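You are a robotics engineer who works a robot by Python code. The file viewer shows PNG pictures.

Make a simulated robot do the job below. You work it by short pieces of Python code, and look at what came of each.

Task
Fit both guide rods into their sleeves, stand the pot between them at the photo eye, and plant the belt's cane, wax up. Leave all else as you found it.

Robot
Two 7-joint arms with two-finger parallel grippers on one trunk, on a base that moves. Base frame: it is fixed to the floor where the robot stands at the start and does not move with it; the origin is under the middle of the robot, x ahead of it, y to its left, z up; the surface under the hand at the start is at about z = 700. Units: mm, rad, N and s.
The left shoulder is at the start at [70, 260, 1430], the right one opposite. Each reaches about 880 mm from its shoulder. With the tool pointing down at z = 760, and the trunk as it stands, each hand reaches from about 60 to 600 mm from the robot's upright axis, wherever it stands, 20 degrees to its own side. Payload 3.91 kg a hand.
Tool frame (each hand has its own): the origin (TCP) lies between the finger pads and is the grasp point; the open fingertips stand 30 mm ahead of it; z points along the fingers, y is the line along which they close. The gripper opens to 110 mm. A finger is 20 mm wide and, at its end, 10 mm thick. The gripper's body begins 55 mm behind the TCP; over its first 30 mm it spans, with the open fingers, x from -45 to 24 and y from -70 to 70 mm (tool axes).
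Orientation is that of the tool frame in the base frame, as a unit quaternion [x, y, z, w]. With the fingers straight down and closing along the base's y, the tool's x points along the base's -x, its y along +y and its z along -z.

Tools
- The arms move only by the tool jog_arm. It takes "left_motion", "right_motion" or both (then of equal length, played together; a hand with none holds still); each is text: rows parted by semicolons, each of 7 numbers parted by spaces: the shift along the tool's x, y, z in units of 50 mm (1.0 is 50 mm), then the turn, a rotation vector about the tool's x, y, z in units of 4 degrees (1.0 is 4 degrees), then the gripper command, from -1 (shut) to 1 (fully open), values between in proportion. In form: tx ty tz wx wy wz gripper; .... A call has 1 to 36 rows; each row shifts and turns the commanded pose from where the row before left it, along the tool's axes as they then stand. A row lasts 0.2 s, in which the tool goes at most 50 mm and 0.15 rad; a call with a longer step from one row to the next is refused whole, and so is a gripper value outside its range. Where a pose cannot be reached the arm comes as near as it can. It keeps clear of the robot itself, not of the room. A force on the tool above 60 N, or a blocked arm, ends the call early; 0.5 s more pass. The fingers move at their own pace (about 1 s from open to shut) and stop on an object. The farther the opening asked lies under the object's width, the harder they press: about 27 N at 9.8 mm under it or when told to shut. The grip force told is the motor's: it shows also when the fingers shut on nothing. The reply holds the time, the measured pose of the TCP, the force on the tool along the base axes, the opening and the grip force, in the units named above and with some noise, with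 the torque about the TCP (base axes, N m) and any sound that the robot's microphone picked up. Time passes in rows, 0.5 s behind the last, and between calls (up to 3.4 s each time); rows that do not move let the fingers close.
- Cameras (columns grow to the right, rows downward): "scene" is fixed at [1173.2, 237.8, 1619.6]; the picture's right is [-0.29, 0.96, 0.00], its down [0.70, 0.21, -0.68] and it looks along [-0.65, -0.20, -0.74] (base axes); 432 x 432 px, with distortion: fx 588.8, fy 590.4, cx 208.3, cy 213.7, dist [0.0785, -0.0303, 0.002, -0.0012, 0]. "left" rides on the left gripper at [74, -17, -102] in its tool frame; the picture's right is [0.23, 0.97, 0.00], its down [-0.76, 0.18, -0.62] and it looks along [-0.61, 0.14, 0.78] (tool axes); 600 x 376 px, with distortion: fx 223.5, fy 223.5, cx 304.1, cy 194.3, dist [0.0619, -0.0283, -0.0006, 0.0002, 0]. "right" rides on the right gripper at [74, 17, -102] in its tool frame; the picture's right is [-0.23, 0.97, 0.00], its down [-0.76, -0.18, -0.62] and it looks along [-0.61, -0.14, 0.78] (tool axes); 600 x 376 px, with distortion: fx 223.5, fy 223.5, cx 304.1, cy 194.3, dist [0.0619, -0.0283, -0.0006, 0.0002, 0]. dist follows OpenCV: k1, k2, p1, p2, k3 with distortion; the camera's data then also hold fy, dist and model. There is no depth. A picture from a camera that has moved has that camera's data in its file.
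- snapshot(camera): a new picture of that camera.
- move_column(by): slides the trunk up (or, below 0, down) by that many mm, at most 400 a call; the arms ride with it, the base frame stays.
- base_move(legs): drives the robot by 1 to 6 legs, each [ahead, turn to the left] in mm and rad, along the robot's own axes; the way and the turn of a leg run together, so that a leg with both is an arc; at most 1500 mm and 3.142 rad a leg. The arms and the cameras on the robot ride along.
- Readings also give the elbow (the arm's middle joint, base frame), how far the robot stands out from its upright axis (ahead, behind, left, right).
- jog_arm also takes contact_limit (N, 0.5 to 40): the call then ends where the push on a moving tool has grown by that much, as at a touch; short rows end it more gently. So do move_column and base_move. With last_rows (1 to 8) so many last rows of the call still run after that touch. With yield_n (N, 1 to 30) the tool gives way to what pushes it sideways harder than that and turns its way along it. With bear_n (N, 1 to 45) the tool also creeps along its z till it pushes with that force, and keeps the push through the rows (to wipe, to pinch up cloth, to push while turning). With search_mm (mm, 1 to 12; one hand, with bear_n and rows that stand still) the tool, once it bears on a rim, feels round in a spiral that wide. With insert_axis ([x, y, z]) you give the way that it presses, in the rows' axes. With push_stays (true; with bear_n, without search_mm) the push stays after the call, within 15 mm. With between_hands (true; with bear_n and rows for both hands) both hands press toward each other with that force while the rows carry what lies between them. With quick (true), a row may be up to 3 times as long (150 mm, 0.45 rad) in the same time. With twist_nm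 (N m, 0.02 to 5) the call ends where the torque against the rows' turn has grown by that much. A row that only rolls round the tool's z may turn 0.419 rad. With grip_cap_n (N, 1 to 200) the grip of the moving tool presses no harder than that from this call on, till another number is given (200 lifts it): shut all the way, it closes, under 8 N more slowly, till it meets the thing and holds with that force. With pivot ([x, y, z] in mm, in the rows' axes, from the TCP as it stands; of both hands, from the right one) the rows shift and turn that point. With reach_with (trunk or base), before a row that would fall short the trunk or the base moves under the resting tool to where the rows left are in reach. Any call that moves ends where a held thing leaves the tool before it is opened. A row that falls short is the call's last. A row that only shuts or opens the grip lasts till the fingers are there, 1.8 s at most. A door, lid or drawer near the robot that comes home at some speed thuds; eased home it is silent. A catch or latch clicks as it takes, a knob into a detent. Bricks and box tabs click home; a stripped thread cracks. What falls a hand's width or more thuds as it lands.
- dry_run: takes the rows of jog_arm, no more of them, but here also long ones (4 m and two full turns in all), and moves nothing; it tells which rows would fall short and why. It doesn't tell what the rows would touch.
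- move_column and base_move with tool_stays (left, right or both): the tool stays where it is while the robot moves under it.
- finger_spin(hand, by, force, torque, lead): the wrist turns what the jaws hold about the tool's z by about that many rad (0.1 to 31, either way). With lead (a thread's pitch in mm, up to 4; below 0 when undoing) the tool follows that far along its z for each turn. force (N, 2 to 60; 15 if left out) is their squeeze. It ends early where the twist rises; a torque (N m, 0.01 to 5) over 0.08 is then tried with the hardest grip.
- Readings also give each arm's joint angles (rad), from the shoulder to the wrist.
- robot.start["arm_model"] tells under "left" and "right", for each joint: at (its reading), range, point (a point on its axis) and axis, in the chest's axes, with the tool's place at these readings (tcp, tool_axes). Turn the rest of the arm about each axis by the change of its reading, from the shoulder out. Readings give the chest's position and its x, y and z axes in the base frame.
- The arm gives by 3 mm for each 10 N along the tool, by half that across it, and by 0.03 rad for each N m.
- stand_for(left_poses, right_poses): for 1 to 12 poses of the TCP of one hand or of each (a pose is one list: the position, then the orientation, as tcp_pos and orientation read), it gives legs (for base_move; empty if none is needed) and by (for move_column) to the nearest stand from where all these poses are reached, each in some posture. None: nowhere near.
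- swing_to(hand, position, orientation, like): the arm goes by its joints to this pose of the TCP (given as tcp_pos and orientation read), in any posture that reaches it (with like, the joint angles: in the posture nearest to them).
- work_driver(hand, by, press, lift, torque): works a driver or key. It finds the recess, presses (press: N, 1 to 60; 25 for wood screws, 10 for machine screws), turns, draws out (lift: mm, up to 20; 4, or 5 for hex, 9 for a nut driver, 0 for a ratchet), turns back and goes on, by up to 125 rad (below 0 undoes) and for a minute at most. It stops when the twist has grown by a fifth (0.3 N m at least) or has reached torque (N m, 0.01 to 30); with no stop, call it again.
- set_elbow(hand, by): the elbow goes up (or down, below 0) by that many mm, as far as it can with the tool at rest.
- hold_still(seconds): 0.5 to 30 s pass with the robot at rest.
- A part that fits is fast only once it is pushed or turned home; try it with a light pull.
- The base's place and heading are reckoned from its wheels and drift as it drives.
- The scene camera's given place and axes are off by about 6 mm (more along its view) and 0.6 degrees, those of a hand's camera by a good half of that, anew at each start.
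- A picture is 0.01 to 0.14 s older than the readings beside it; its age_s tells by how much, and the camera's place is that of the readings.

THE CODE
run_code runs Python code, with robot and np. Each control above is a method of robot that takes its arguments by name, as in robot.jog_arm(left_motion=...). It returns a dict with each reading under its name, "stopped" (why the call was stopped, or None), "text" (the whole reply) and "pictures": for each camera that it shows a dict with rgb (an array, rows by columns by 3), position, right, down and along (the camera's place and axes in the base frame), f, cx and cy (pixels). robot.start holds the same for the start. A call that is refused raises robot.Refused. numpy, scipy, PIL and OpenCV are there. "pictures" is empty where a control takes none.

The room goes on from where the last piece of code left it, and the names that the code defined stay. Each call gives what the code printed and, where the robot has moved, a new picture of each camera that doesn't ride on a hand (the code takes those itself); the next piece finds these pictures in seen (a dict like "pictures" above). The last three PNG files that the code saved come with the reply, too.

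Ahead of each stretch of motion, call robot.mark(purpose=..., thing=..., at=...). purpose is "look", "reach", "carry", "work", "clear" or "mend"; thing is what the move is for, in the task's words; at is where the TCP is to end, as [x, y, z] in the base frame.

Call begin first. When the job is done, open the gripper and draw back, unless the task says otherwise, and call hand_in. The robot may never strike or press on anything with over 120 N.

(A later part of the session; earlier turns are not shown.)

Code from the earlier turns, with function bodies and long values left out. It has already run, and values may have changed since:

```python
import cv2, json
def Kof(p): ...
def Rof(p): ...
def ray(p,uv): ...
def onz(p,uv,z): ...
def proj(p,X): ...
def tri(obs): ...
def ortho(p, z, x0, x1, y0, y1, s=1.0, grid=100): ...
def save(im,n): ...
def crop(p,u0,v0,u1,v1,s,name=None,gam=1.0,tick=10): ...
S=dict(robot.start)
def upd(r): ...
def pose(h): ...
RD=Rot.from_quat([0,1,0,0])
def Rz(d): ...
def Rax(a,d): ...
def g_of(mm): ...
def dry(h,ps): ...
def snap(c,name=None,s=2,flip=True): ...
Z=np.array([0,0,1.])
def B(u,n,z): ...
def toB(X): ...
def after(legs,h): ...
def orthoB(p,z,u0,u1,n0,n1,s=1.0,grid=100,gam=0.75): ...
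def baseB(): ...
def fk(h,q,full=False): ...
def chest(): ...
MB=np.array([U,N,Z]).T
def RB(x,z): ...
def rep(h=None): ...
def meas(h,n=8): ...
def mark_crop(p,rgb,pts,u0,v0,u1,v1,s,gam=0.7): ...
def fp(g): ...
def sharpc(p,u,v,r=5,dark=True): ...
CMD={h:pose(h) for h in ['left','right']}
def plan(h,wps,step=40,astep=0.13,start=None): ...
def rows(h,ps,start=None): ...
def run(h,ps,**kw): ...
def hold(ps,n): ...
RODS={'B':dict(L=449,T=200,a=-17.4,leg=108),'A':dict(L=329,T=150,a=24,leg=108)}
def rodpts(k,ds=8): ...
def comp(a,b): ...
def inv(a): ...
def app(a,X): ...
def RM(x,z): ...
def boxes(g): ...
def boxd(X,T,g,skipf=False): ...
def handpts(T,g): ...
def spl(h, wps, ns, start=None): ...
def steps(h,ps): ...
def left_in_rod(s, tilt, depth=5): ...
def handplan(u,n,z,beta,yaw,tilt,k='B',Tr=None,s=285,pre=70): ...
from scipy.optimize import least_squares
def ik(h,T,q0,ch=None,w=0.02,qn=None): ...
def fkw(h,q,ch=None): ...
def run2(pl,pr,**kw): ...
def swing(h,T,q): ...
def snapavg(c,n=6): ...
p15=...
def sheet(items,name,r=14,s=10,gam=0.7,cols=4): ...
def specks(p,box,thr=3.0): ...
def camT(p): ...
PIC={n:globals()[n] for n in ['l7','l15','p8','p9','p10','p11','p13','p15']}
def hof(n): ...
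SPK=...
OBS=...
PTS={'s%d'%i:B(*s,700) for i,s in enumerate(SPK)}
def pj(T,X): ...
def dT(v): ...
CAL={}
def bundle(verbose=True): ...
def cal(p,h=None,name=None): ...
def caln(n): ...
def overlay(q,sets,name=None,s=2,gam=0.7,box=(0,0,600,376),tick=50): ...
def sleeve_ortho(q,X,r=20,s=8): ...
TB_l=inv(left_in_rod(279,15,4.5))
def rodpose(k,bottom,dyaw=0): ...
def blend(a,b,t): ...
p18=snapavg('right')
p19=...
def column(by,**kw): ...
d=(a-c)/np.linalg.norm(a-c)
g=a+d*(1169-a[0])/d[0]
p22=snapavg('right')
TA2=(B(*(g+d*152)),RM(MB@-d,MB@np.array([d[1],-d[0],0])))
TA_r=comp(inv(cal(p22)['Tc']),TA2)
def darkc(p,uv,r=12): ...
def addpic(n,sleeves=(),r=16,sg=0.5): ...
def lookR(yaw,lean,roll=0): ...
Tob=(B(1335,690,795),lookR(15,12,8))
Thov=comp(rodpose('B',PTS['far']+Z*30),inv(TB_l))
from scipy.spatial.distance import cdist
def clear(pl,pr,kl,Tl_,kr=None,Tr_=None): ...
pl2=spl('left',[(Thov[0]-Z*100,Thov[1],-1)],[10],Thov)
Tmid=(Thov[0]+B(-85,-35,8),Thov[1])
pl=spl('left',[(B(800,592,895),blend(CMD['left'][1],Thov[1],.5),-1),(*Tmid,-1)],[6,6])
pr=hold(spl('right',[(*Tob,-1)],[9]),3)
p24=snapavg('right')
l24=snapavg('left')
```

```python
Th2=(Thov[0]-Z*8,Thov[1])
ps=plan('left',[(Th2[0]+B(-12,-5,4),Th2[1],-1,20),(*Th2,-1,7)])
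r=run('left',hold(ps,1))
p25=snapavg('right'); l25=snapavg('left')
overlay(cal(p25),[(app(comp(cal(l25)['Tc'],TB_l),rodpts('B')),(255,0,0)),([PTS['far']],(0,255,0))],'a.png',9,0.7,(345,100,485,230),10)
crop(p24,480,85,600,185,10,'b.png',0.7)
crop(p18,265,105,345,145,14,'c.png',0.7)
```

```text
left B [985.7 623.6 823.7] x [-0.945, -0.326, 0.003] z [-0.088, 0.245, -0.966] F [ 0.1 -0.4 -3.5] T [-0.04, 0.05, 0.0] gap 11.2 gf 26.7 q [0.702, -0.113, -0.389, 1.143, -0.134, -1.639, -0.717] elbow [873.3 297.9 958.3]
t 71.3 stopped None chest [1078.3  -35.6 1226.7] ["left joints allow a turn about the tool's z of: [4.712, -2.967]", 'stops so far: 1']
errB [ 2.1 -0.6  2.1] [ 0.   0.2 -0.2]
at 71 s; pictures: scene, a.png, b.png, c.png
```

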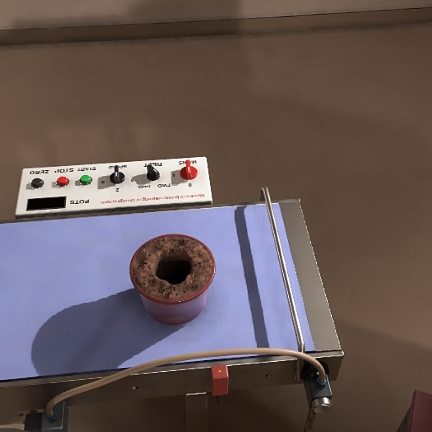

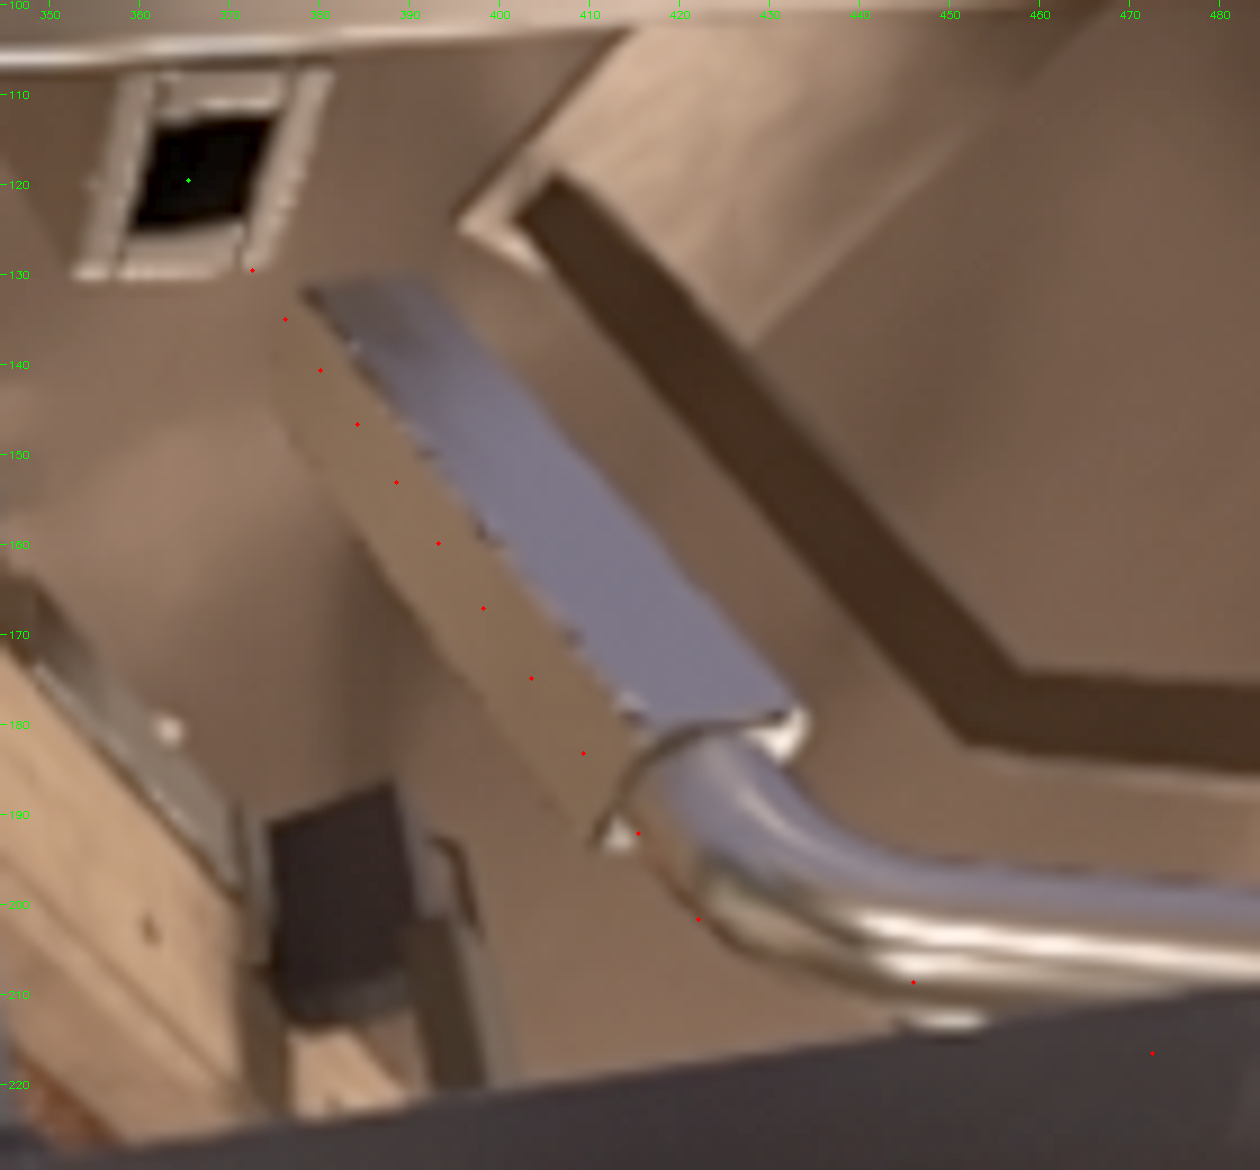

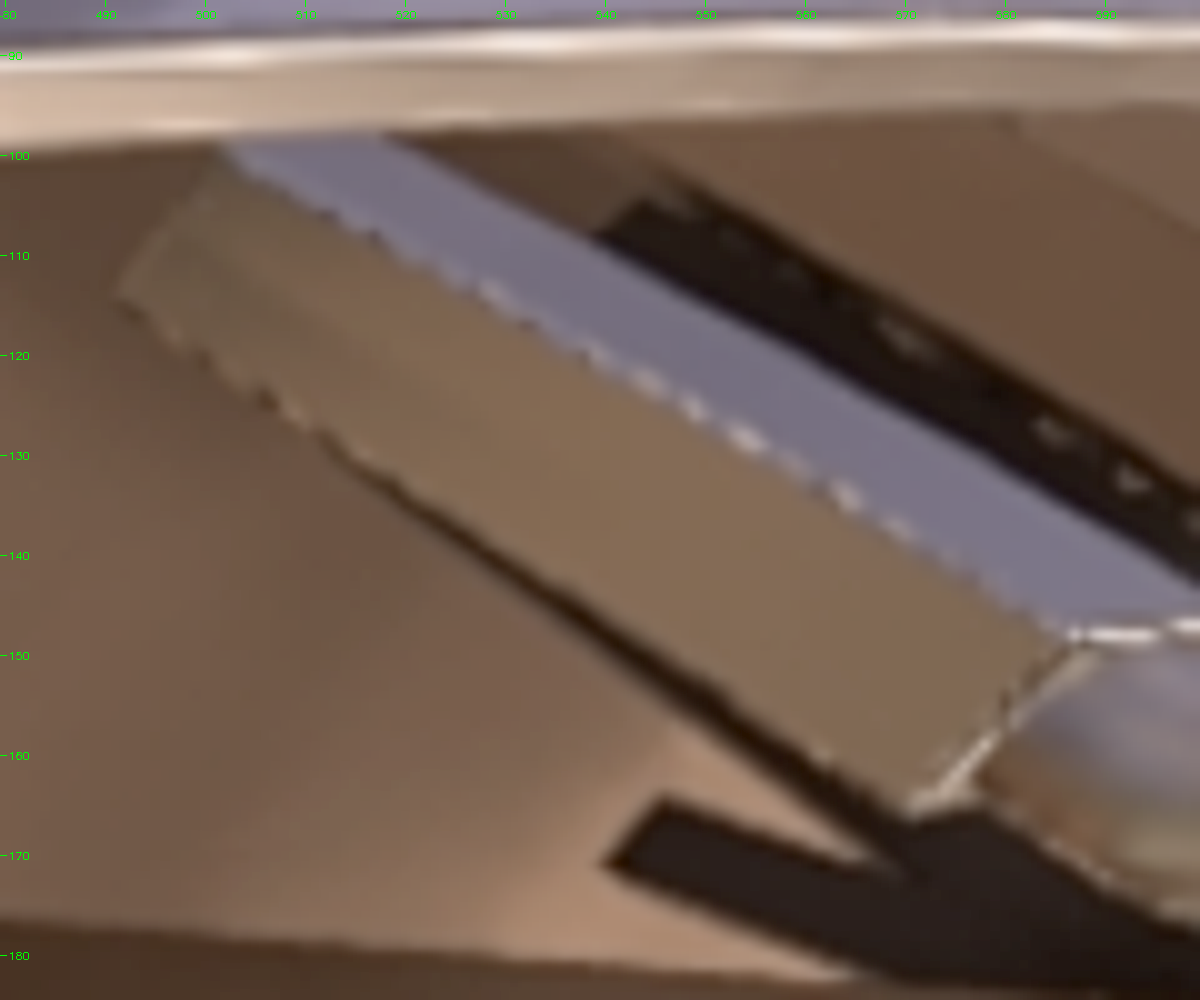

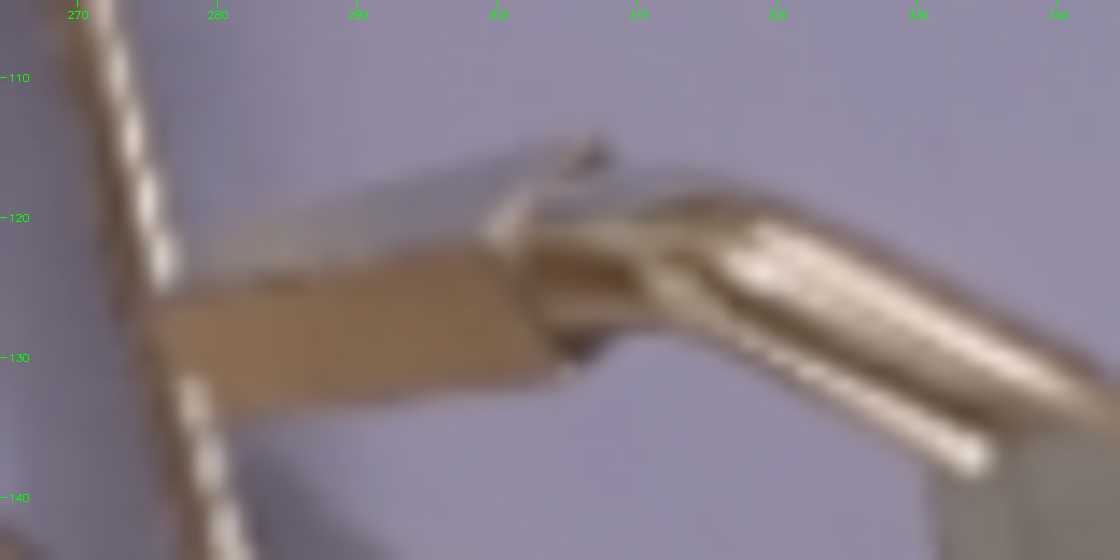

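```python
its=addpic('p24',['far'],14,.3)+addpic('p25',['far'],14,.3)+addpic('l24')+addpic('l25')
bundle(False)
def tool(h,n):
    # best guess of a tool's pose at picture number n: camera-based and TCP reading, averaged
    name=('l' if h=='left' else 'p')+str(n); q=caln(name); a=q['Tc']; b=q['T'][h]
    return ((a[0]+b[0])/2,blend(a[1],b[1],.4))
def fitrod(k,T0,COR,LINE,h='left',w0=None):
    ns=sorted({c[0] for c in COR}|{c[0] for c in LINE}); TL={n:tool(h,n) for n in ns}; CT={n:camT(caln(('p' if h=='left' else 'l')+str(n))) for n in ns}
    x0=np.r_[np.zeros(6),RODS[k]['leg'],68,13.5,RODS[k]['a'],np.zeros(3*len(ns))]
    def f(x,show=False):
        T=comp(T0,dT(x[:6])); leg,sl,w,a=x[6:10]; a=np.radians(a)
        eu=-np.array([np.cos(a),np.sin(a),0]); en=np.cross(Z,eu); r=[x[10:]/.7,[(x[9]-RODS[k]['a'])/2,(w-(w0 or 13.5))/(0.2 if w0 else 1),(leg-108)/5,(sl-68)/5]]
        d=T[1].apply([1,0,0]); g=T[0]-d*T[0][0]/d[0]; r.append([g[1]/.3,d[1]/.006,(g[2]-3.5)/2.5,d[2]/.03])
        for i,n in enumerate(ns):
            W=comp(TL[n],T); W=(W[0]+x[10+3*i:13+3*i],W[1])
            for c in COR:
                if c[0]!=n: continue
                X=(eu*c[1]+en*c[2])*w/2+Z*(-leg+sl*c[3]); e=pj(CT[n],app(W,X))[0]-c[4]; r.append(e/(c[5] if len(c)>5 else .5))
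                if show: print(c[:4],e)
            for c in LINE:
                if c[0]!=n: continue
                uv=pj(CT[n],app(W,np.outer(np.arange(10,260,4),[1,0,0]))); j=min(np.linalg.norm(uv-c[1],axis=1).argmin(),len(uv)-2); t=uv[j+1]-uv[j]; t/=np.linalg.norm(t); v=c[1]-uv[j]; e=t[0]*v[1]-t[1]*v[0]; r.append([e/1.])
                if show: print('line',n,round(e,1))
        return np.concatenate(r)
    s=least_squares(f,x0,loss='soft_l1',f_scale=2); f(s.x,True); print(s.x.round(2).tolist()); print('sd',np.sqrt(np.diag(np.linalg.inv(s.jac.T@s.jac)))[:10].round(2).tolist())
    T=comp(T0,dT(s.x[:6])); W=comp(TL[ns[-1]],T); W=(W[0]+s.x[-3:],W[1])
    print('bottom',toB(app(W,[0,0,-s.x[6]])),'axis',(MB.T@W[1].apply(Z)).round(3).tolist())
    return T,s.x,W
CORB=[(25,1,-1,0,(377.7,131.3)),(25,-1,-1,0,(391.7,130)),(25,1,1,0,(373.5,143),1),(25,1,-1,1,(416,180)),(25,-1,-1,1,(434.5,178)),(25,1,1,1,(410.3,194)),
(24,1,-1,0,(501,99)),(24,1,1,0,(491,113.8)),(24,-1,-1,0,(516.5,97.3),1),(24,1,-1,1,(586.3,147.7)),(24,1,1,1,(569.8,166)),
(18,1,-1,1,(307.5,114)),(18,1,1,1,(299,121.5)),(18,-1,1,1,(305,131.8)),(18,1,1,0,(274.5,126.3),1),(18,-1,1,0,(279.3,134.7),.7)]
LINB=[(25,(452,203.3)),(25,(470,204.3)),(18,(332,131.5)),(18,(429,215.5))]
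T,x,W=fitrod('B',TB_l,CORB,LINB)
```

```text
p24 far (np.float64(366.71), np.float64(119.67)) [366.2 119.2]
p25 far (np.float64(366.81), np.float64(118.73)) [365.5 119.5]
cost 89.69288044148134 188 [6.01, 1.82, 1.55, -0.24, 0.11, -0.24, 2.59, -0.47, 4.4, -0.22, -0.1, -0.08, 23.16, -63.03, 25.55, 46.44, 9.76, 0.81, 30.38, -0.69]
near [1083.   295.5  684.8] [0.8 0.8 1.4]
far [1246.2  716.7  685.7] [0.4 0.4 0.6]
left [  73.   -10.8 -101.1]
right [ 71.1  19.2 -97.5]
(18, 1, -1, 1) [-0.5 -0.2]
(18, 1, 1, 1) [-0.2 -0.3]
(18, -1, 1, 1) [ 0.6 -0.3]
(18, 1, 1, 0) [-0.1  1.8]
(18, -1, 1, 0) [1.1 1.5]
line 18 -0.6
line 18 -5.1
(24, 1, -1, 0) [-0.  -0.2]
(24, 1, 1, 0) [-0.1  0.8]
(24, -1, -1, 0) [-0.9  0.6]
(24, 1, -1, 1) [0.6 0.2]
(24, 1, 1, 1) [-0.3 -0.7]
(25, 1, -1, 0) [ 0.4 -0.6]
(25, -1, -1, 0) [ 0.2 -0.5]
(25, 1, 1, 0) [1.2 0.2]
(25, 1, -1, 1) [0.2 0.4]
(25, -1, -1, 1) [-0.5  0.5]
(25, 1, 1, 1) [-0.6 -0.3]
line 25 -5.5
line 25 0.3
[6.26, 0.25, -9.02, -3.68, -0.41, -0.42, 93.77, 69.24, 13.14, -16.15, -0.46, -0.33, -0.1, -0.23, -0.05, -0.11, -0.13, -0.1, -0.76]
sd [0.63, 0.64, 0.9, 0.41, 0.39, 0.15, 0.96, 0.7, 0.2, 1.01]
bottom [1240.2  718.6  714.4] axis [0.03, -0.058, 0.998]
at 71 s; pictures: none, as the robot has not moved
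```

```python
LINB=[(18,(429,215.5))]
T,x,W=fitrod('B',TB_l,CORB,LINB)
overlay(caln('p18'),[(app(comp(tool('left',18),T),np.outer(np.arange(0,200,8),[1,0,0])),(255,0,0))],'a.png',7,0.7,(265,105,445,225),10)
```

```text
(18, 1, -1, 1) [-0.5 -0.1]
(18, 1, 1, 1) [-0.3 -0.1]
(18, -1, 1, 1) [ 0.4 -0.1]
(18, 1, 1, 0) [-0.   0.5]
(18, -1, 1, 0) [1.1 0.4]
line 18 -0.7
(24, 1, -1, 0) [ 0.2 -0.2]
(24, 1, 1, 0) [-0.1  0.9]
(24, -1, -1, 0) [-0.7  0.4]
(24, 1, -1, 1) [0.6 0.1]
(24, 1, 1, 1) [-0.5 -0.8]
(25, 1, -1, 0) [-0.1 -0.3]
(25, -1, -1, 0) [-0.3 -0.4]
(25, 1, 1, 0) [0.7 0.6]
(25, 1, -1, 1) [0.7 0.5]
(25, -1, -1, 1) [-0.2  0.3]
(25, 1, 1, 1) [-0.2 -0.3]
[7.06, 0.92, 6.12, -2.78, 0.7, -0.02, 107.88, 67.7, 13.19, -16.51, -0.23, -0.1, 0.01, 0.06, -0.04, 0.19, 0.01, 0.1, -0.22]
sd [0.65, 0.64, 2.18, 0.37, 0.34, 0.14, 2.0, 0.61, 0.19, 0.97]
bottom [1241.7  717.8  716. ] axis [0.007, -0.049, 0.999]
at 71 s; pictures: a.png
```

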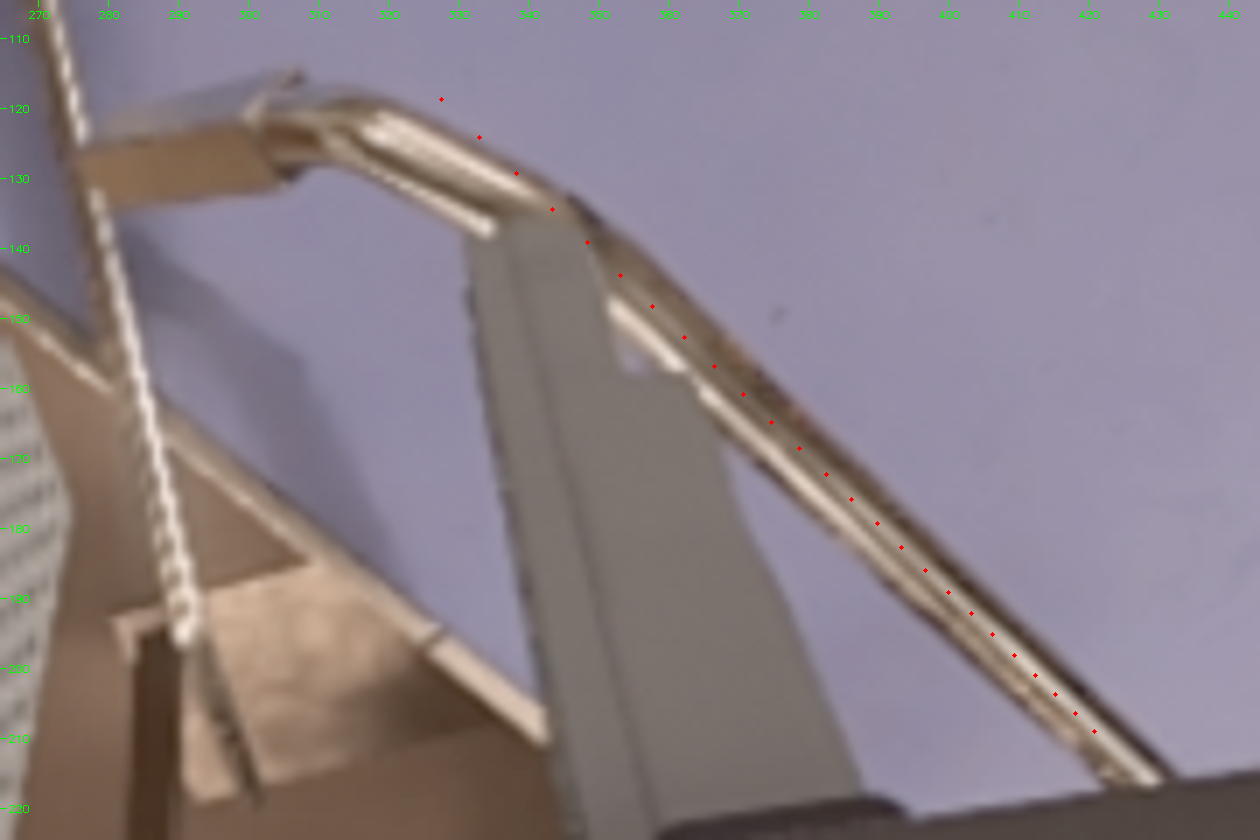

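```python
TB_l=T; RODS['B'].update(leg=float(x[6]),a=-17.1)
def correct(h,W,Wt): return comp(comp(Wt,inv(W)),CMD[h])
Tn=correct('left',W,rodpose('B',PTS['far']+Z*5)); print(toB(Tn[0]-CMD['left'][0]))
robot.mark(purpose='carry',thing='long guide rod',at=(Tn[0]-Z*65).tolist())
r=run('left',hold(plan('left',[(*Tn,-1,6)]),2))
p26=snapavg('right'); l26=snapavg('left')
def shank_pts(k,sl=68,w=13.2,n=8):
    a=np.radians(RODS[k]['a']); eu=-np.array([np.cos(a),np.sin(a),0]); en=np.cross(Z,eu)
    return np.array([(eu*i+en*j)*w/2+Z*(-RODS[k]['leg']+sl*t) for i in (-1,1) for j in (-1,1) for t in np.linspace(0,1,n)])
overlay(cal(p26),[(app(comp(tool('left',26),TB_l),shank_pts('B',n=2)),(255,0,0)),([PTS['far']],(0,255,0))],'a.png',12,0.7,(345,100,450,200),10)
```

```text
[  2.2   8.9 -22.5]
left B [988.  632.  800.4] x [-0.951, -0.31, 0.009] z [-0.075, 0.2, -0.977] F [-0.3  0.1 -2.5] T [-0.03, 0.02, -0.01] gap 11.2 gf 26.9 q [0.742, -0.134, -0.356, 0.991, -0.145, -1.569, -0.744] elbow [883.4 309.2 972.9]
t 72.8 stopped None chest [1078.2  -35.7 1226.7] ["left joints allow a turn about the tool's z of: [4.538, -2.269]", 'stops so far: 1']
errB [ 2.2 -1.   1.3] [ 0.1  0.  -0.1]
at 73 s; pictures: scene, a.png
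```

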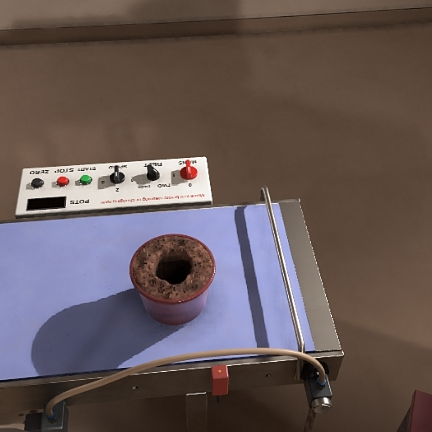

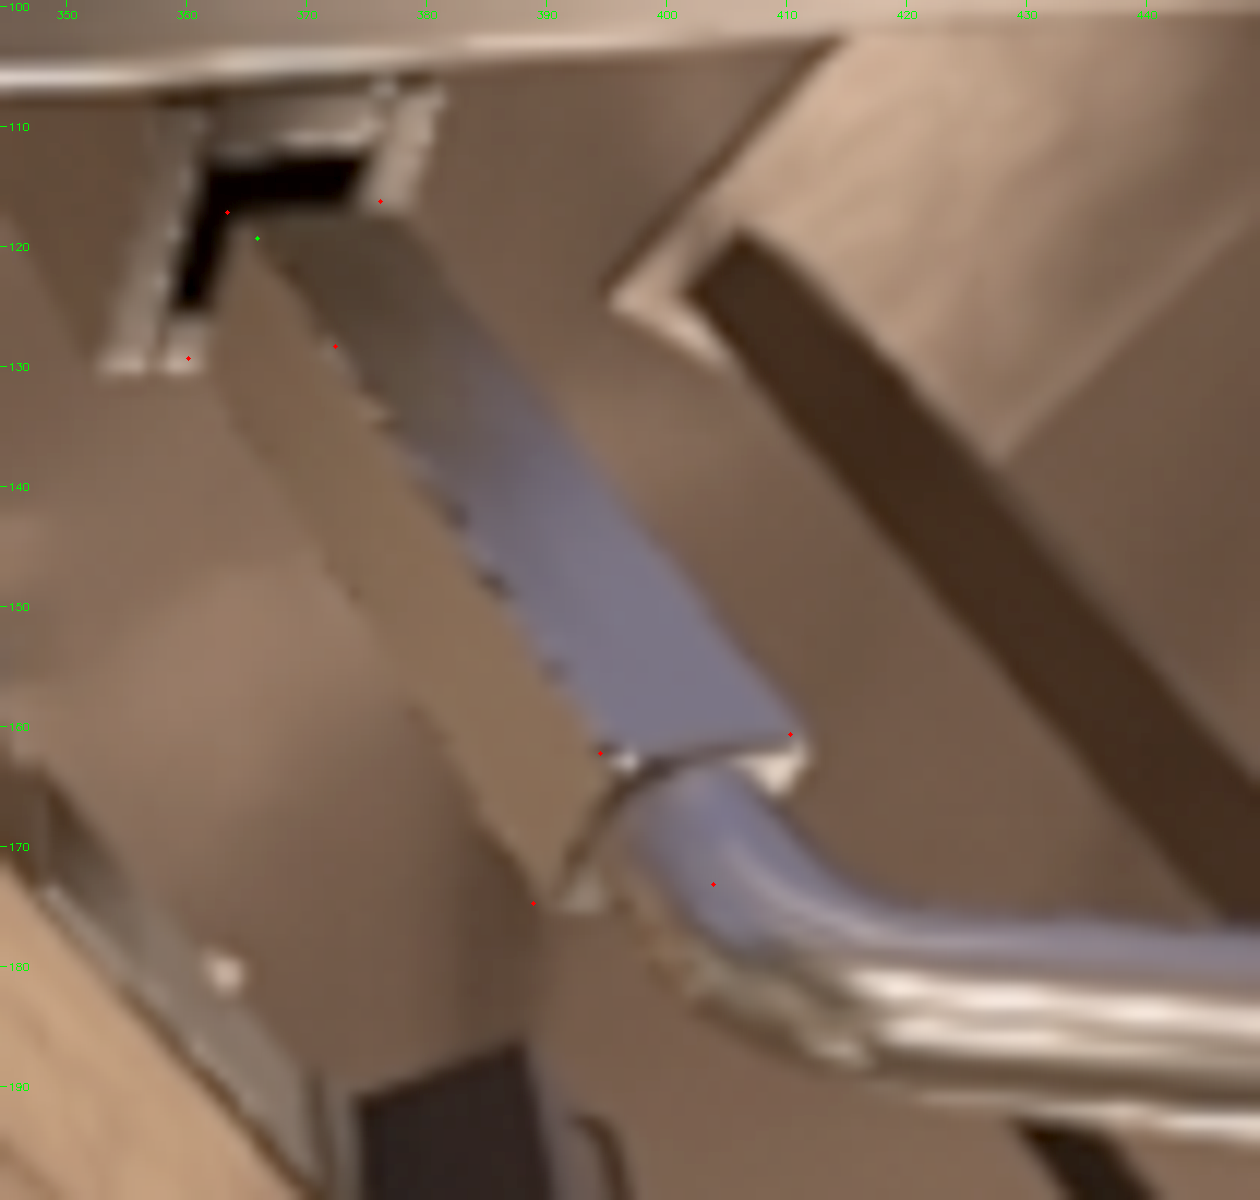

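```python
def rel(h,d,step=2,n=2,R=None,**kw):
    p,Q=CMD[h]; return run(h,hold(plan(h,[(p+B(*d),R or Q,None,step)]),n),**kw)
robot.mark(purpose='work',thing='long guide rod',at=(CMD['left'][0]-Z*68).tolist())
r=rel('left',(0.2,-0.4,-12),2,2,contact_limit=3)
p27=snapavg('right'); l27=snapavg('left')
overlay(cal(p27),[(app(comp(tool('left',27),TB_l),shank_pts('B',n=2)),(255,0,0)),([PTS['far']],(0,255,0))],'a.png',12,0.7,(345,100,450,200),10)
```

```text
left B [986.6 632.  787.8] x [-0.951, -0.31, 0.01] z [-0.076, 0.201, -0.977] F [ 0.3 -0.7 -2.9] T [-0.03, 0.01, -0.02] gap 11.2 gf 26.5 q [0.735, -0.131, -0.367, 0.965, -0.141, -1.532, -0.74] elbow [879.4 303.7 967.2]
t 74.8 stopped None chest [1078.3  -35.6 1226.7] ["left joints allow a turn about the tool's z of: [4.538, -2.094]", 'stops so far: 1']
errB [ 0.6 -0.6  0.7] [ 0.2  0.1 -0.1]
at 75 s; pictures: scene, a.png
```

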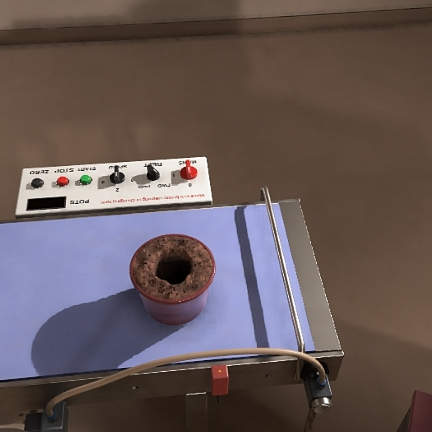

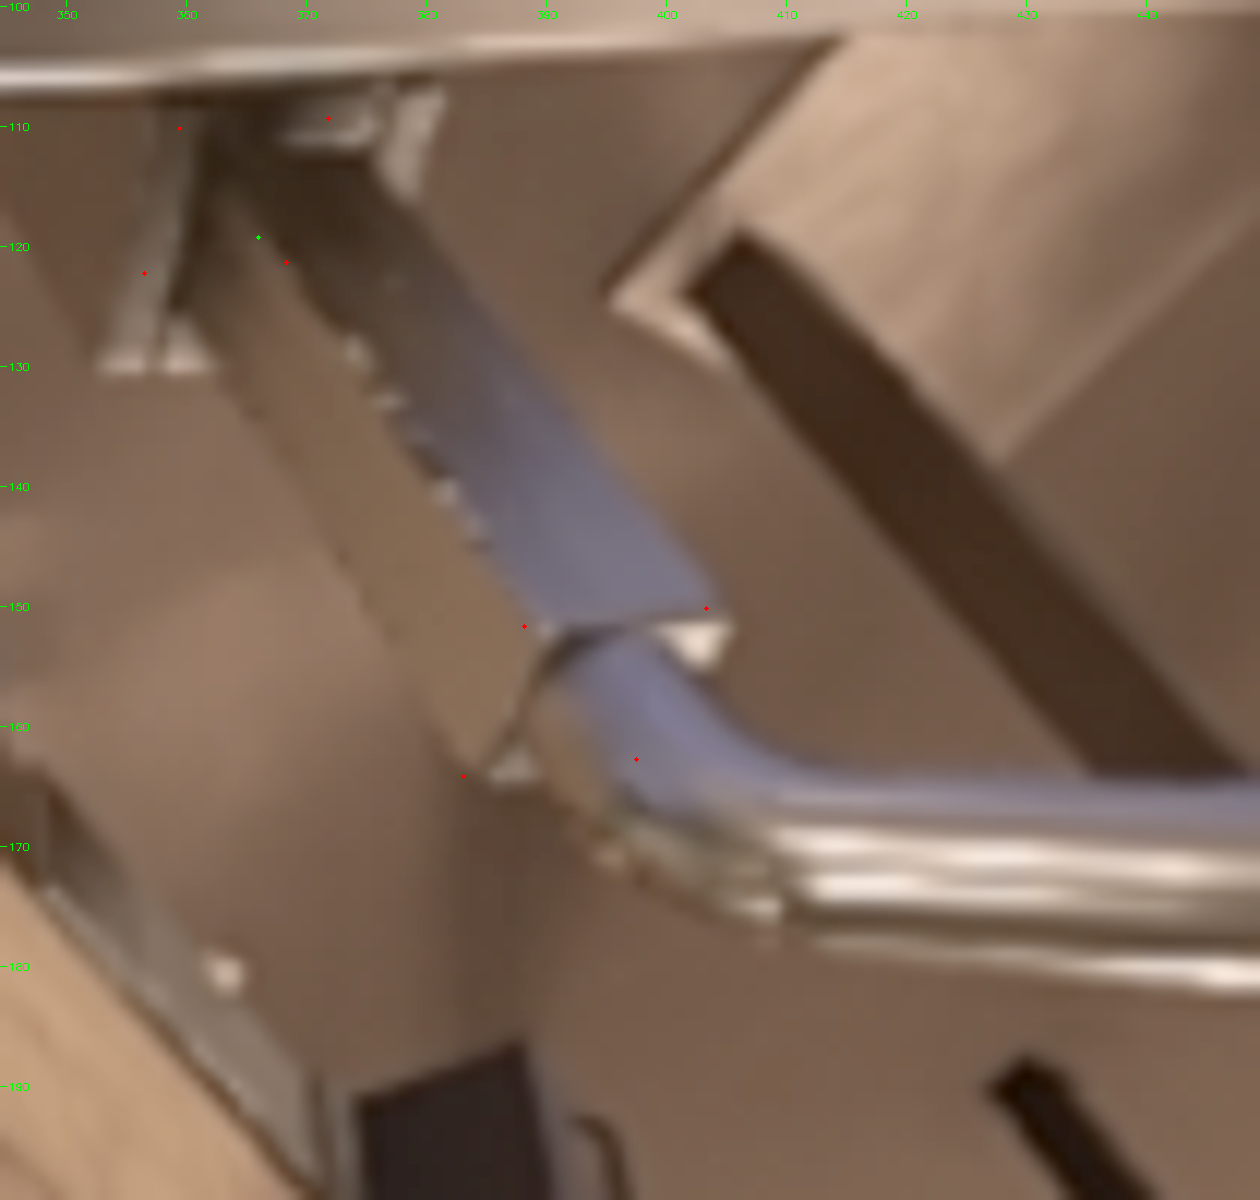

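```python
r=rel('left',(0.3,0,-32),4,2,contact_limit=3)
p28=snapavg('right'); l28=snapavg('left')
overlay(cal(p28),[(app(comp(tool('left',28),TB_l),shank_pts('B',n=2)),(255,0,0)),([PTS['far']],(0,255,0))],'a.png',8,0.7,(345,95,495,200),10)
```

```text
left B [987.4 632.8 763.5] x [-0.951, -0.309, 0.012] z [-0.077, 0.2, -0.977] F [-0.5 -1.1 -2.8] T [-0.02, 0.08, -0.02] gap 11.3 gf 26.9 q [0.745, -0.134, -0.386, 0.864, -0.133, -1.443, -0.733] elbow [879.6 306.7 972.2]
t 77.1 stopped stopped in row 9 (left hand): the force on the tool changed by as much as was asked; the commanded pose now lies on the row's line, as far along as the tool got chest [1078.2  -35.8 1226.7] ["left joints allow a turn about the tool's z of: [4.538, -1.745]", 'stops so far: 1', "stopped in row 9 (left hand): the force on the tool changed by as much as was asked; the commanded pose now lies on the row's line, as far along as the tool got"]
errB [1.1 0.1 8.4] [ 0.1  0.2 -0.2]
at 77 s; pictures: scene, a.png
```

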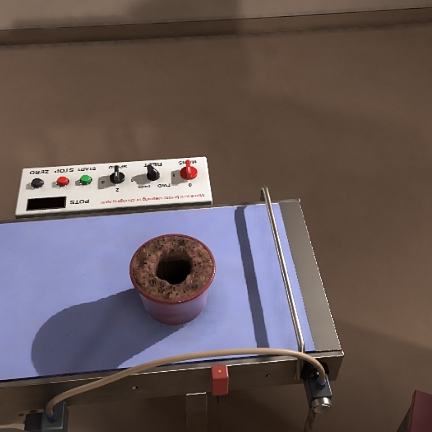

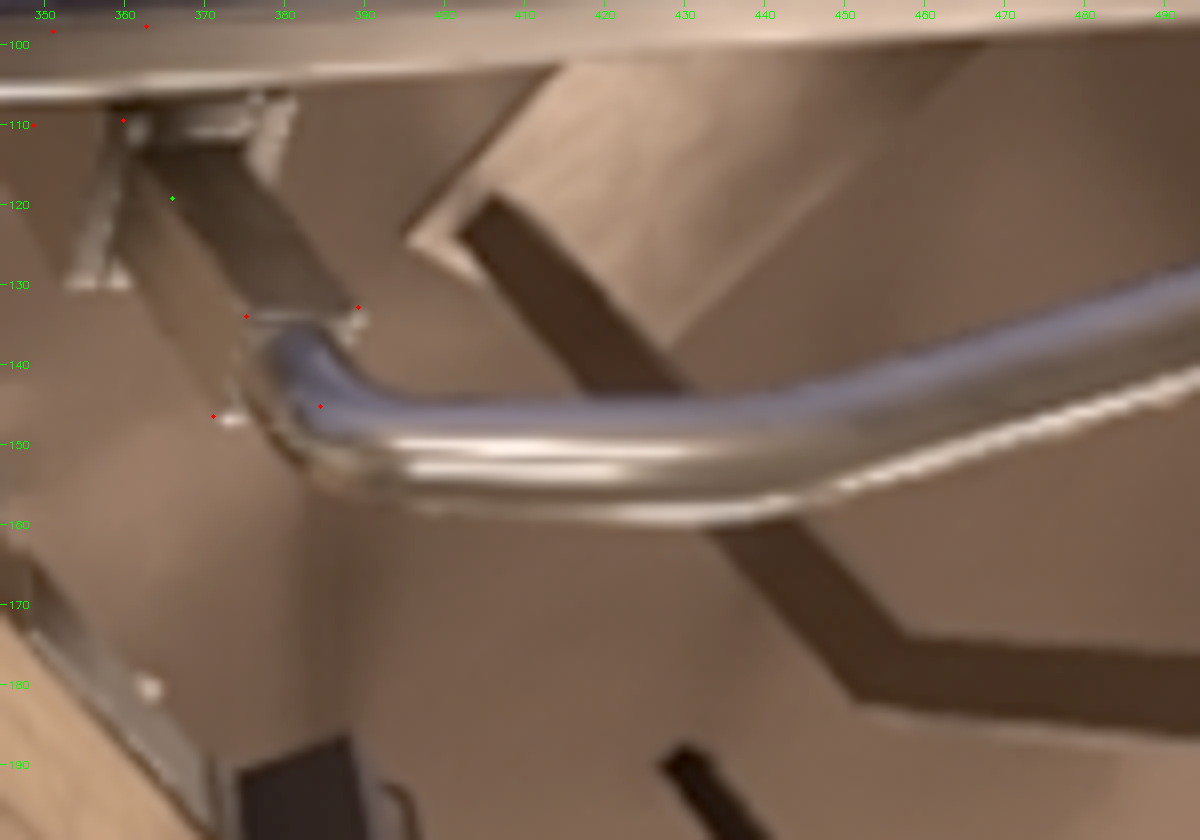

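```python
r=rel('left',(0,0,-28),2.5,2,contact_limit=4)
p29=snapavg('right'); l29=snapavg('left')
overlay(cal(p29),[(app(comp(tool('left',29),TB_l),shank_pts('B',n=2)),(255,0,0)),([PTS['far']],(0,255,0))],'a.png',8,0.7,(335,75,485,180),10)
crop(l29,0,0,600,376,2,'b.png',0.7,50)
```

```text
left B [988.  630.8 735.2] x [-0.952, -0.307, 0.005] z [-0.071, 0.205, -0.976] F [ 1.4  0.4 -0.8] T [0.07, -0.09, -0.01] gap 11.2 gf 26.9 q [0.75, -0.138, -0.401, 0.763, -0.124, -1.344, -0.731] elbow [881.4 311.7 973.8]
t 80.1 stopped None chest [1078.4  -35.8 1226.7] ["left joints allow a turn about the tool's z of: [3.316, -1.571]", 'stops so far: 1']
errB [ 0.5 -1.9 -0.3] [ 0.3 -0.3 -0.1]
at 80 s; pictures: scene, a.png, b.png
```

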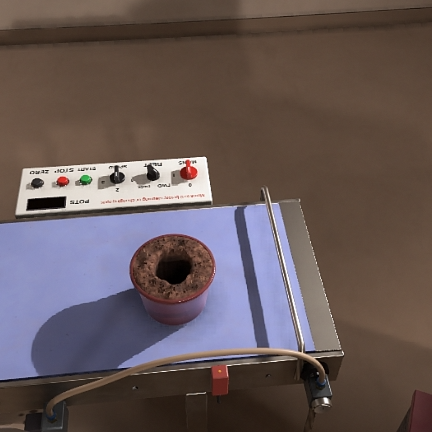

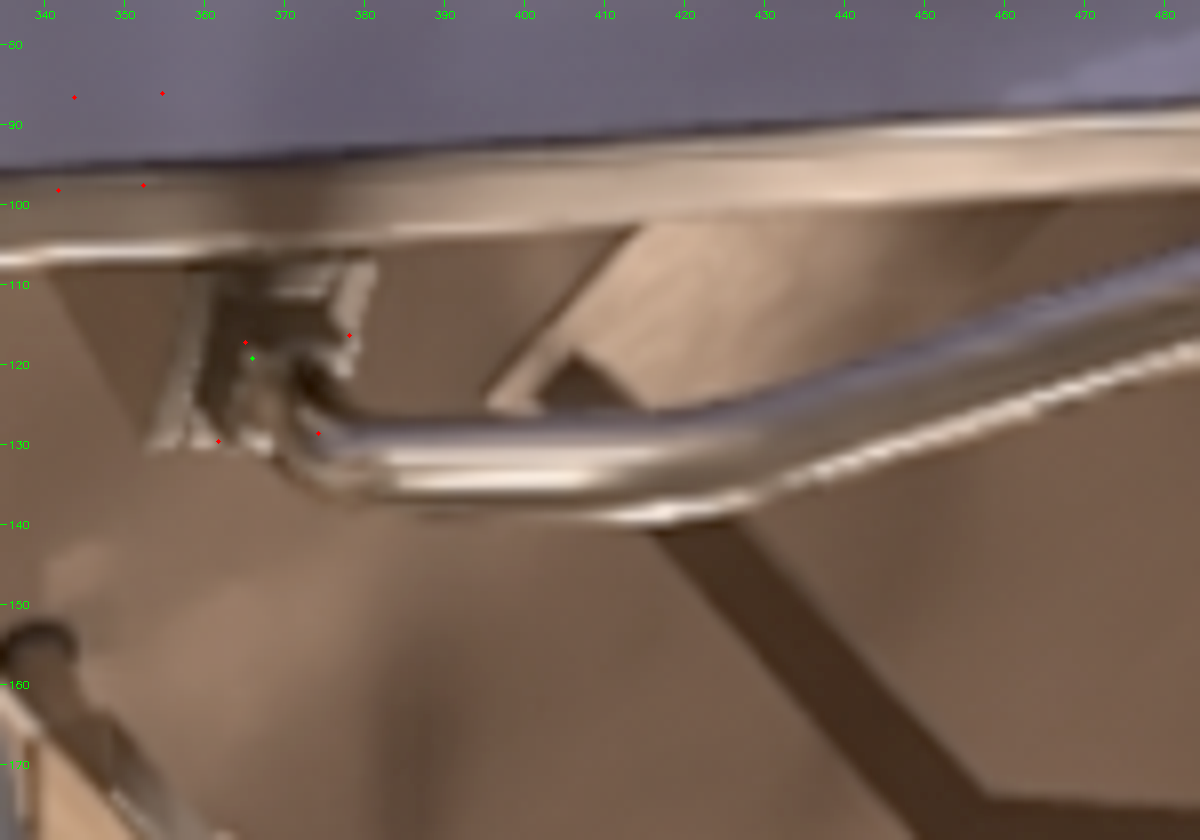

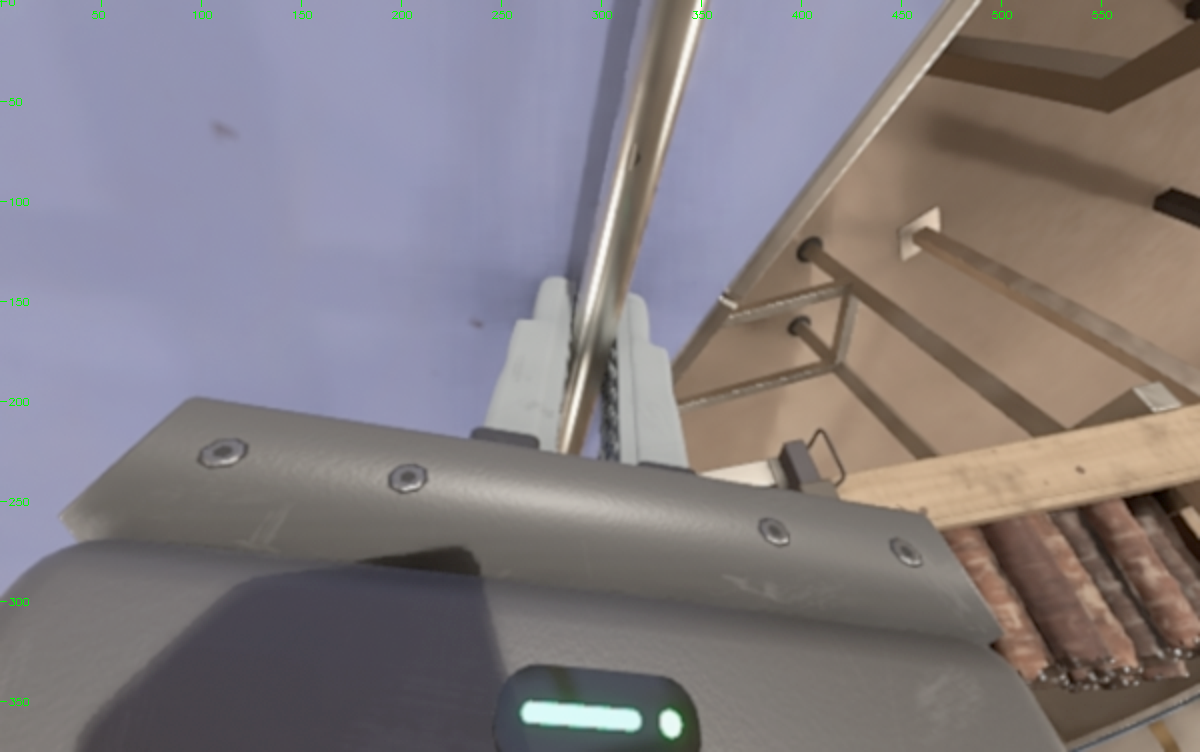

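```python
q18,q19=caln('p18'),caln('p19')
sheet([('p18',p18,(498,161)),('p19',p19,(558,106)),('p15',p15,(381,214)),('p19b',p19,(578,150))],'a.png',25,6)
X,e=tri([(q18,(498,161)),(q19,(558,106)),(caln('p15'),(381,214))]); print('wax centre',toB(X),e)
save(np.vstack([orthoB(q19,724,560,900,230,480,3,50),orthoB(q18,724,560,900,230,480,3,50)]),'b.png')
TA_r=(np.array([149,0,23.4]),TA_r[1])
for cfg in [(1110,490,880,15,-12,15),(1110,500,870,15,-20,15),(1100,500,880,12,-20,15)]:
    Th,Tl,Tpre=handplan(*cfg,k='A',Tr=TA_r,s=149+36,pre=75)
    qL,e,el=ik('left',Tpre,[-0.1,0.1,-0.7,1.6,0.55,0.0,-1.45]); print(cfg,qL.round(2).tolist(),e,el)
    pr=plan('right',[(B(1230,600,850),blend(CMD['right'][1],Th[1],.5),-1),(*Th,-1)],step=25,astep=0.09)
    print(len(pr)); dry('right',pr)
```

```text
wax centre [812.4 386.7 735.4] [1.6, 0.5, 1.1]
(1110, 490, 880, 15, -12, 15) [-0.16, 0.03, -0.83, 1.84, 0.61, -0.05, -1.72] 0.0002118021082440002 [829.5  -7.  849.6]
14
every row is in reach
(1110, 500, 870, 15, -20, 15) [-0.09, 0.15, -0.81, 1.83, 0.47, -0.09, -1.57] 0.00014944342600868978 [784.3  21.  849. ]
13
every row is in reach
(1100, 500, 880, 12, -20, 15) [-0.09, 0.17, -0.8, 1.82, 0.46, -0.03, -1.54] 0.00011499813342341389 [775.9  21.7 849.8]
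13
every row is in reach
at 80 s; pictures: scene, a.png, b.png
```

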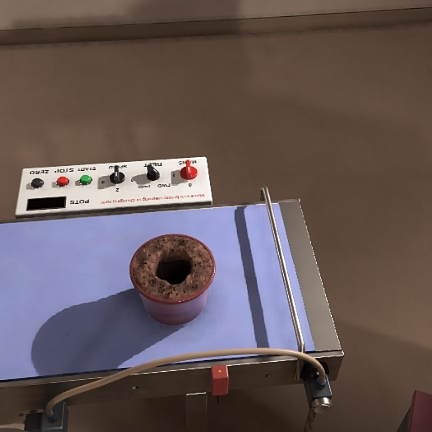

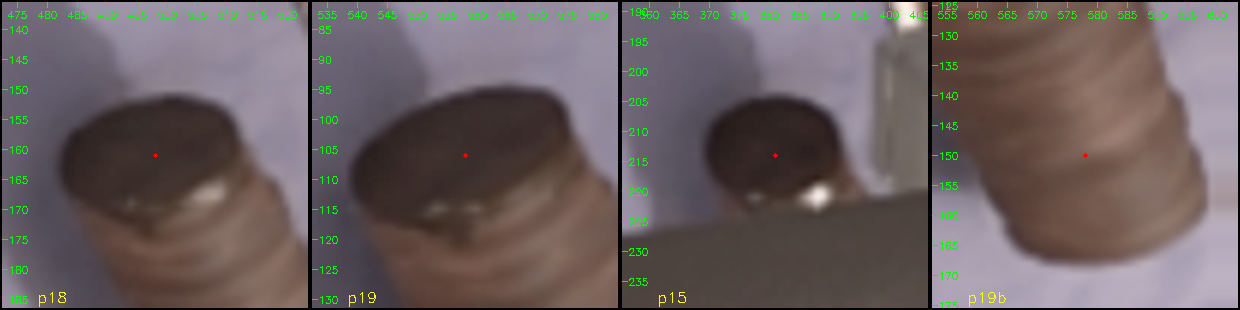

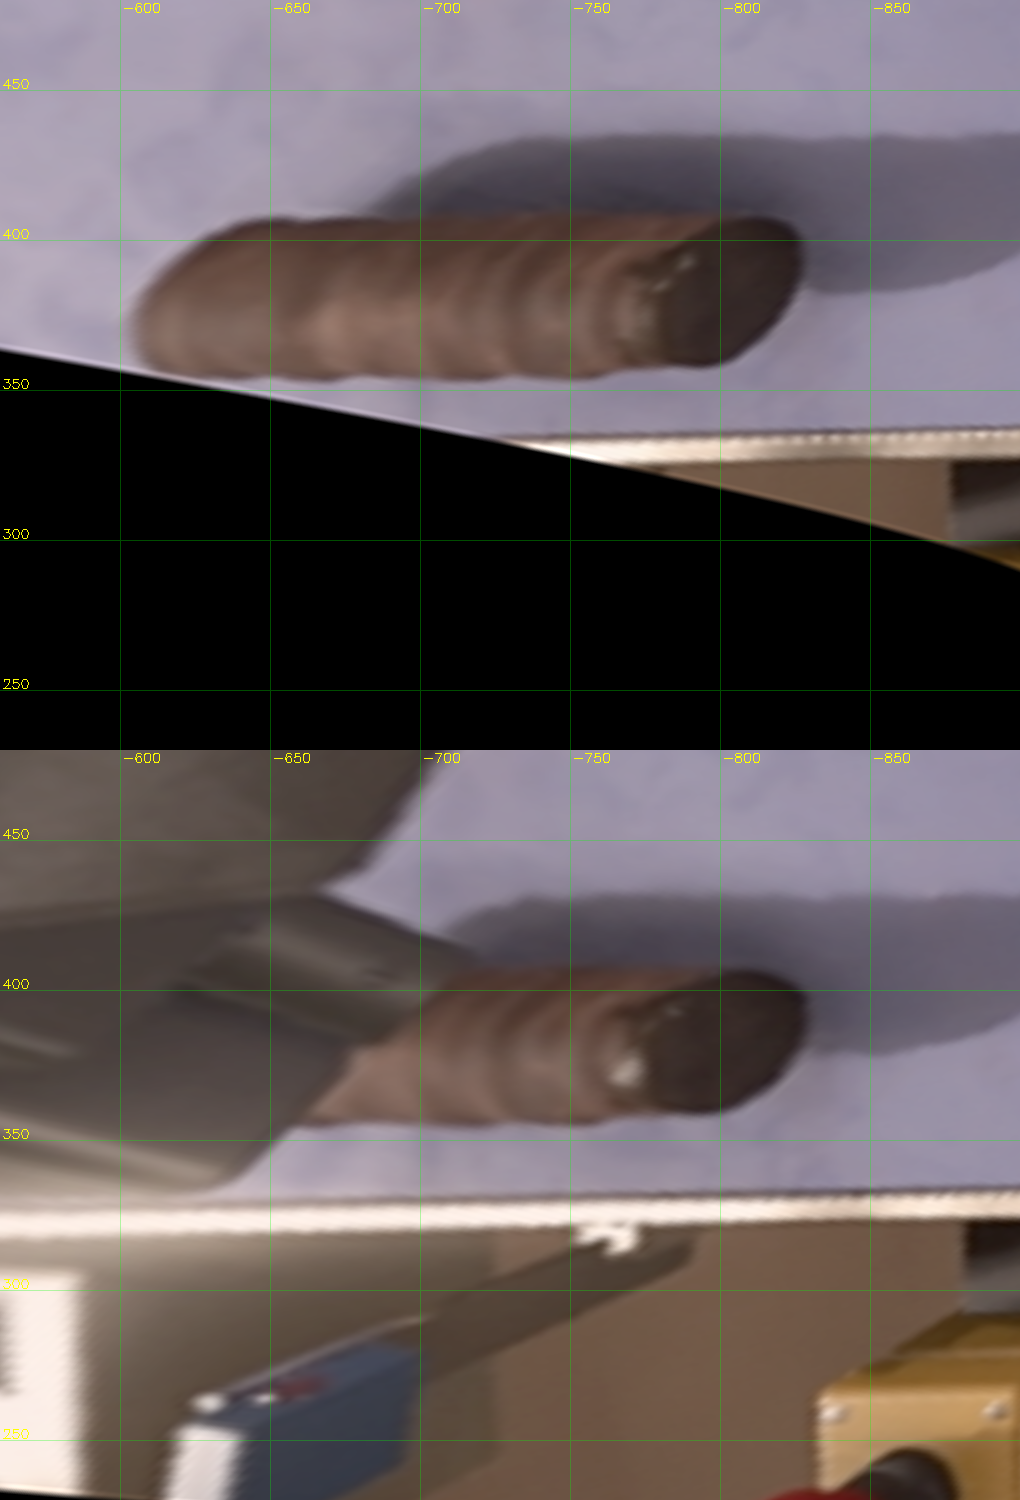

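```python
cfg=(1110,495,890,15,-16,12)
Th,Tl,Tpre=handplan(*cfg,k='A',Tr=TA_r,s=149+36,pre=70)
pL,RL=CMD['left']; g24=g_of(24)
up=app(CMD['left'],[0,0,-48])
pl=[(pL,RL,g24)]*3+spl('left',[(up,RL,g24),(B(1010,470,850),blend(RL,Tpre[1],.62),g_of(40)),(*Tpre,g_of(40))],[3,7,5]); pl=hold(pl,4)
pr=[(*CMD['right'],-1)]*4+spl('right',[(B(1250,620,870),blend(CMD['right'][1],Th[1],.4),-1),(*Th,-1)],[9,9])
print(len(pl),len(pr),steps('left',pl),steps('right',pr))
print('A-left',[round(boxd(app(comp(b[:2],TA_r),rodpts('A')),a[:2],a[2])) for a,b in zip(pl,pr)])
print('hands',[round(boxd(handpts(b[:2],-0.8),a[:2],a[2])) for a,b in zip(pl,pr)])
WB=comp(tool('left',29),TB_l)
print('B-left',[round(boxd(app(WB,rodpts('B')),a[:2],a[2])) for a in pl])
print('A-B',[round(cdist(app(WB,rodpts('B')),app(comp(b[:2],TA_r),rodpts('A'))).min()) for b in pr])
print('A tip',[toB(app(comp(b[:2],TA_r),rodpts('A')[-1])).round().tolist() for b in pr[4::3]])
print('low',[round(handpts(a[:2],a[2])[:,2].min()) for a in pl])
print(robot.dry_run(left_motion=rows('left',pl+spl('left',[(*Tl,-.3)],[3],Tpre)),right_motion=rows('right',hold(pr,3)))['text'])
q=S['left_joint angles']
for a in pl[5::2]: q,e,el=ik('left',a,q); print(q.round(2).tolist(),round(e,3),el)
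```

```text
22 22 (np.float64(24.072130307794605), 0.1254655426045032) (np.float64(20.97176232019655), 0.07118612708859282)
A-left [298, 298, 298, 299, 290, 275, 267, 262, 260, 259, 250, 244, 240, 215, 192, 171, 152, 132, 110, 89, 68, 49]
hands [226, 226, 226, 226, 217, 205, 203, 195, 186, 181, 180, 184, 190, 165, 141, 118, 99, 82, 67, 57, 46, 25]
B-left [10, 10, 10, 10, 10, 21, 36, 53, 73, 96, 119, 144, 165, 173, 181, 189, 198, 207, 207, 207, 207, 207]
A-B [99, 99, 99, 99, 96, 93, 89, 88, 90, 96, 103, 112, 120, 122, 124, 126, 122, 111, 98, 82, 67, 64]
A tip [[1213.0, 999.0, 772.0], [1143.0, 956.0, 786.0], [1075.0, 907.0, 800.0], [1000.0, 841.0, 808.0], [912.0, 743.0, 801.0], [836.0, 636.0, 797.0]]
low [699, 699, 699, 715, 730, 746, 751, 757, 764, 772, 780, 789, 799, 804, 801, 798, 796, 794, 794, 794, 794, 794]
every row is in reach
[0.72, -0.13, -0.38, 0.98, -0.14, -1.53, -0.73] 0.0 [880.5 301.2 963.7]
[0.52, 0.0, -0.57, 1.43, -0.13, -1.53, -0.66] 0.0 [834.4 246.7 912.3]
[0.51, 0.23, -0.91, 1.73, -0.01, -1.45, -0.49] 0.001 [757.9 233.6 909.2]
[0.97, 0.42, -1.78, 1.93, 0.29, -1.44, -0.02] 0.003 [ 693.4  326.5 1018.7]
[1.45, 0.08, -2.55, 2.0, 0.24, -1.62, 0.78] 0.002 [ 808.   407.3 1154.8]
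[1.43, -0.06, -2.57, 1.98, -0.24, -1.82, 1.25] 0.001 [ 859.3  403.7 1147.5]
[1.36, -0.13, -2.57, 1.93, -0.5, -2.01, 1.42] 0.024 [ 883.5  393.8 1122.5]
[1.36, -0.13, -2.57, 1.93, -0.5, -2.01, 1.42] 0.024 [ 883.5  393.8 1122.4]
[1.36, -0.13, -2.57, 1.93, -0.5, -2.01, 1.42] 0.024 [ 883.5  393.8 1122.4]
at 80 s; pictures: scene
```

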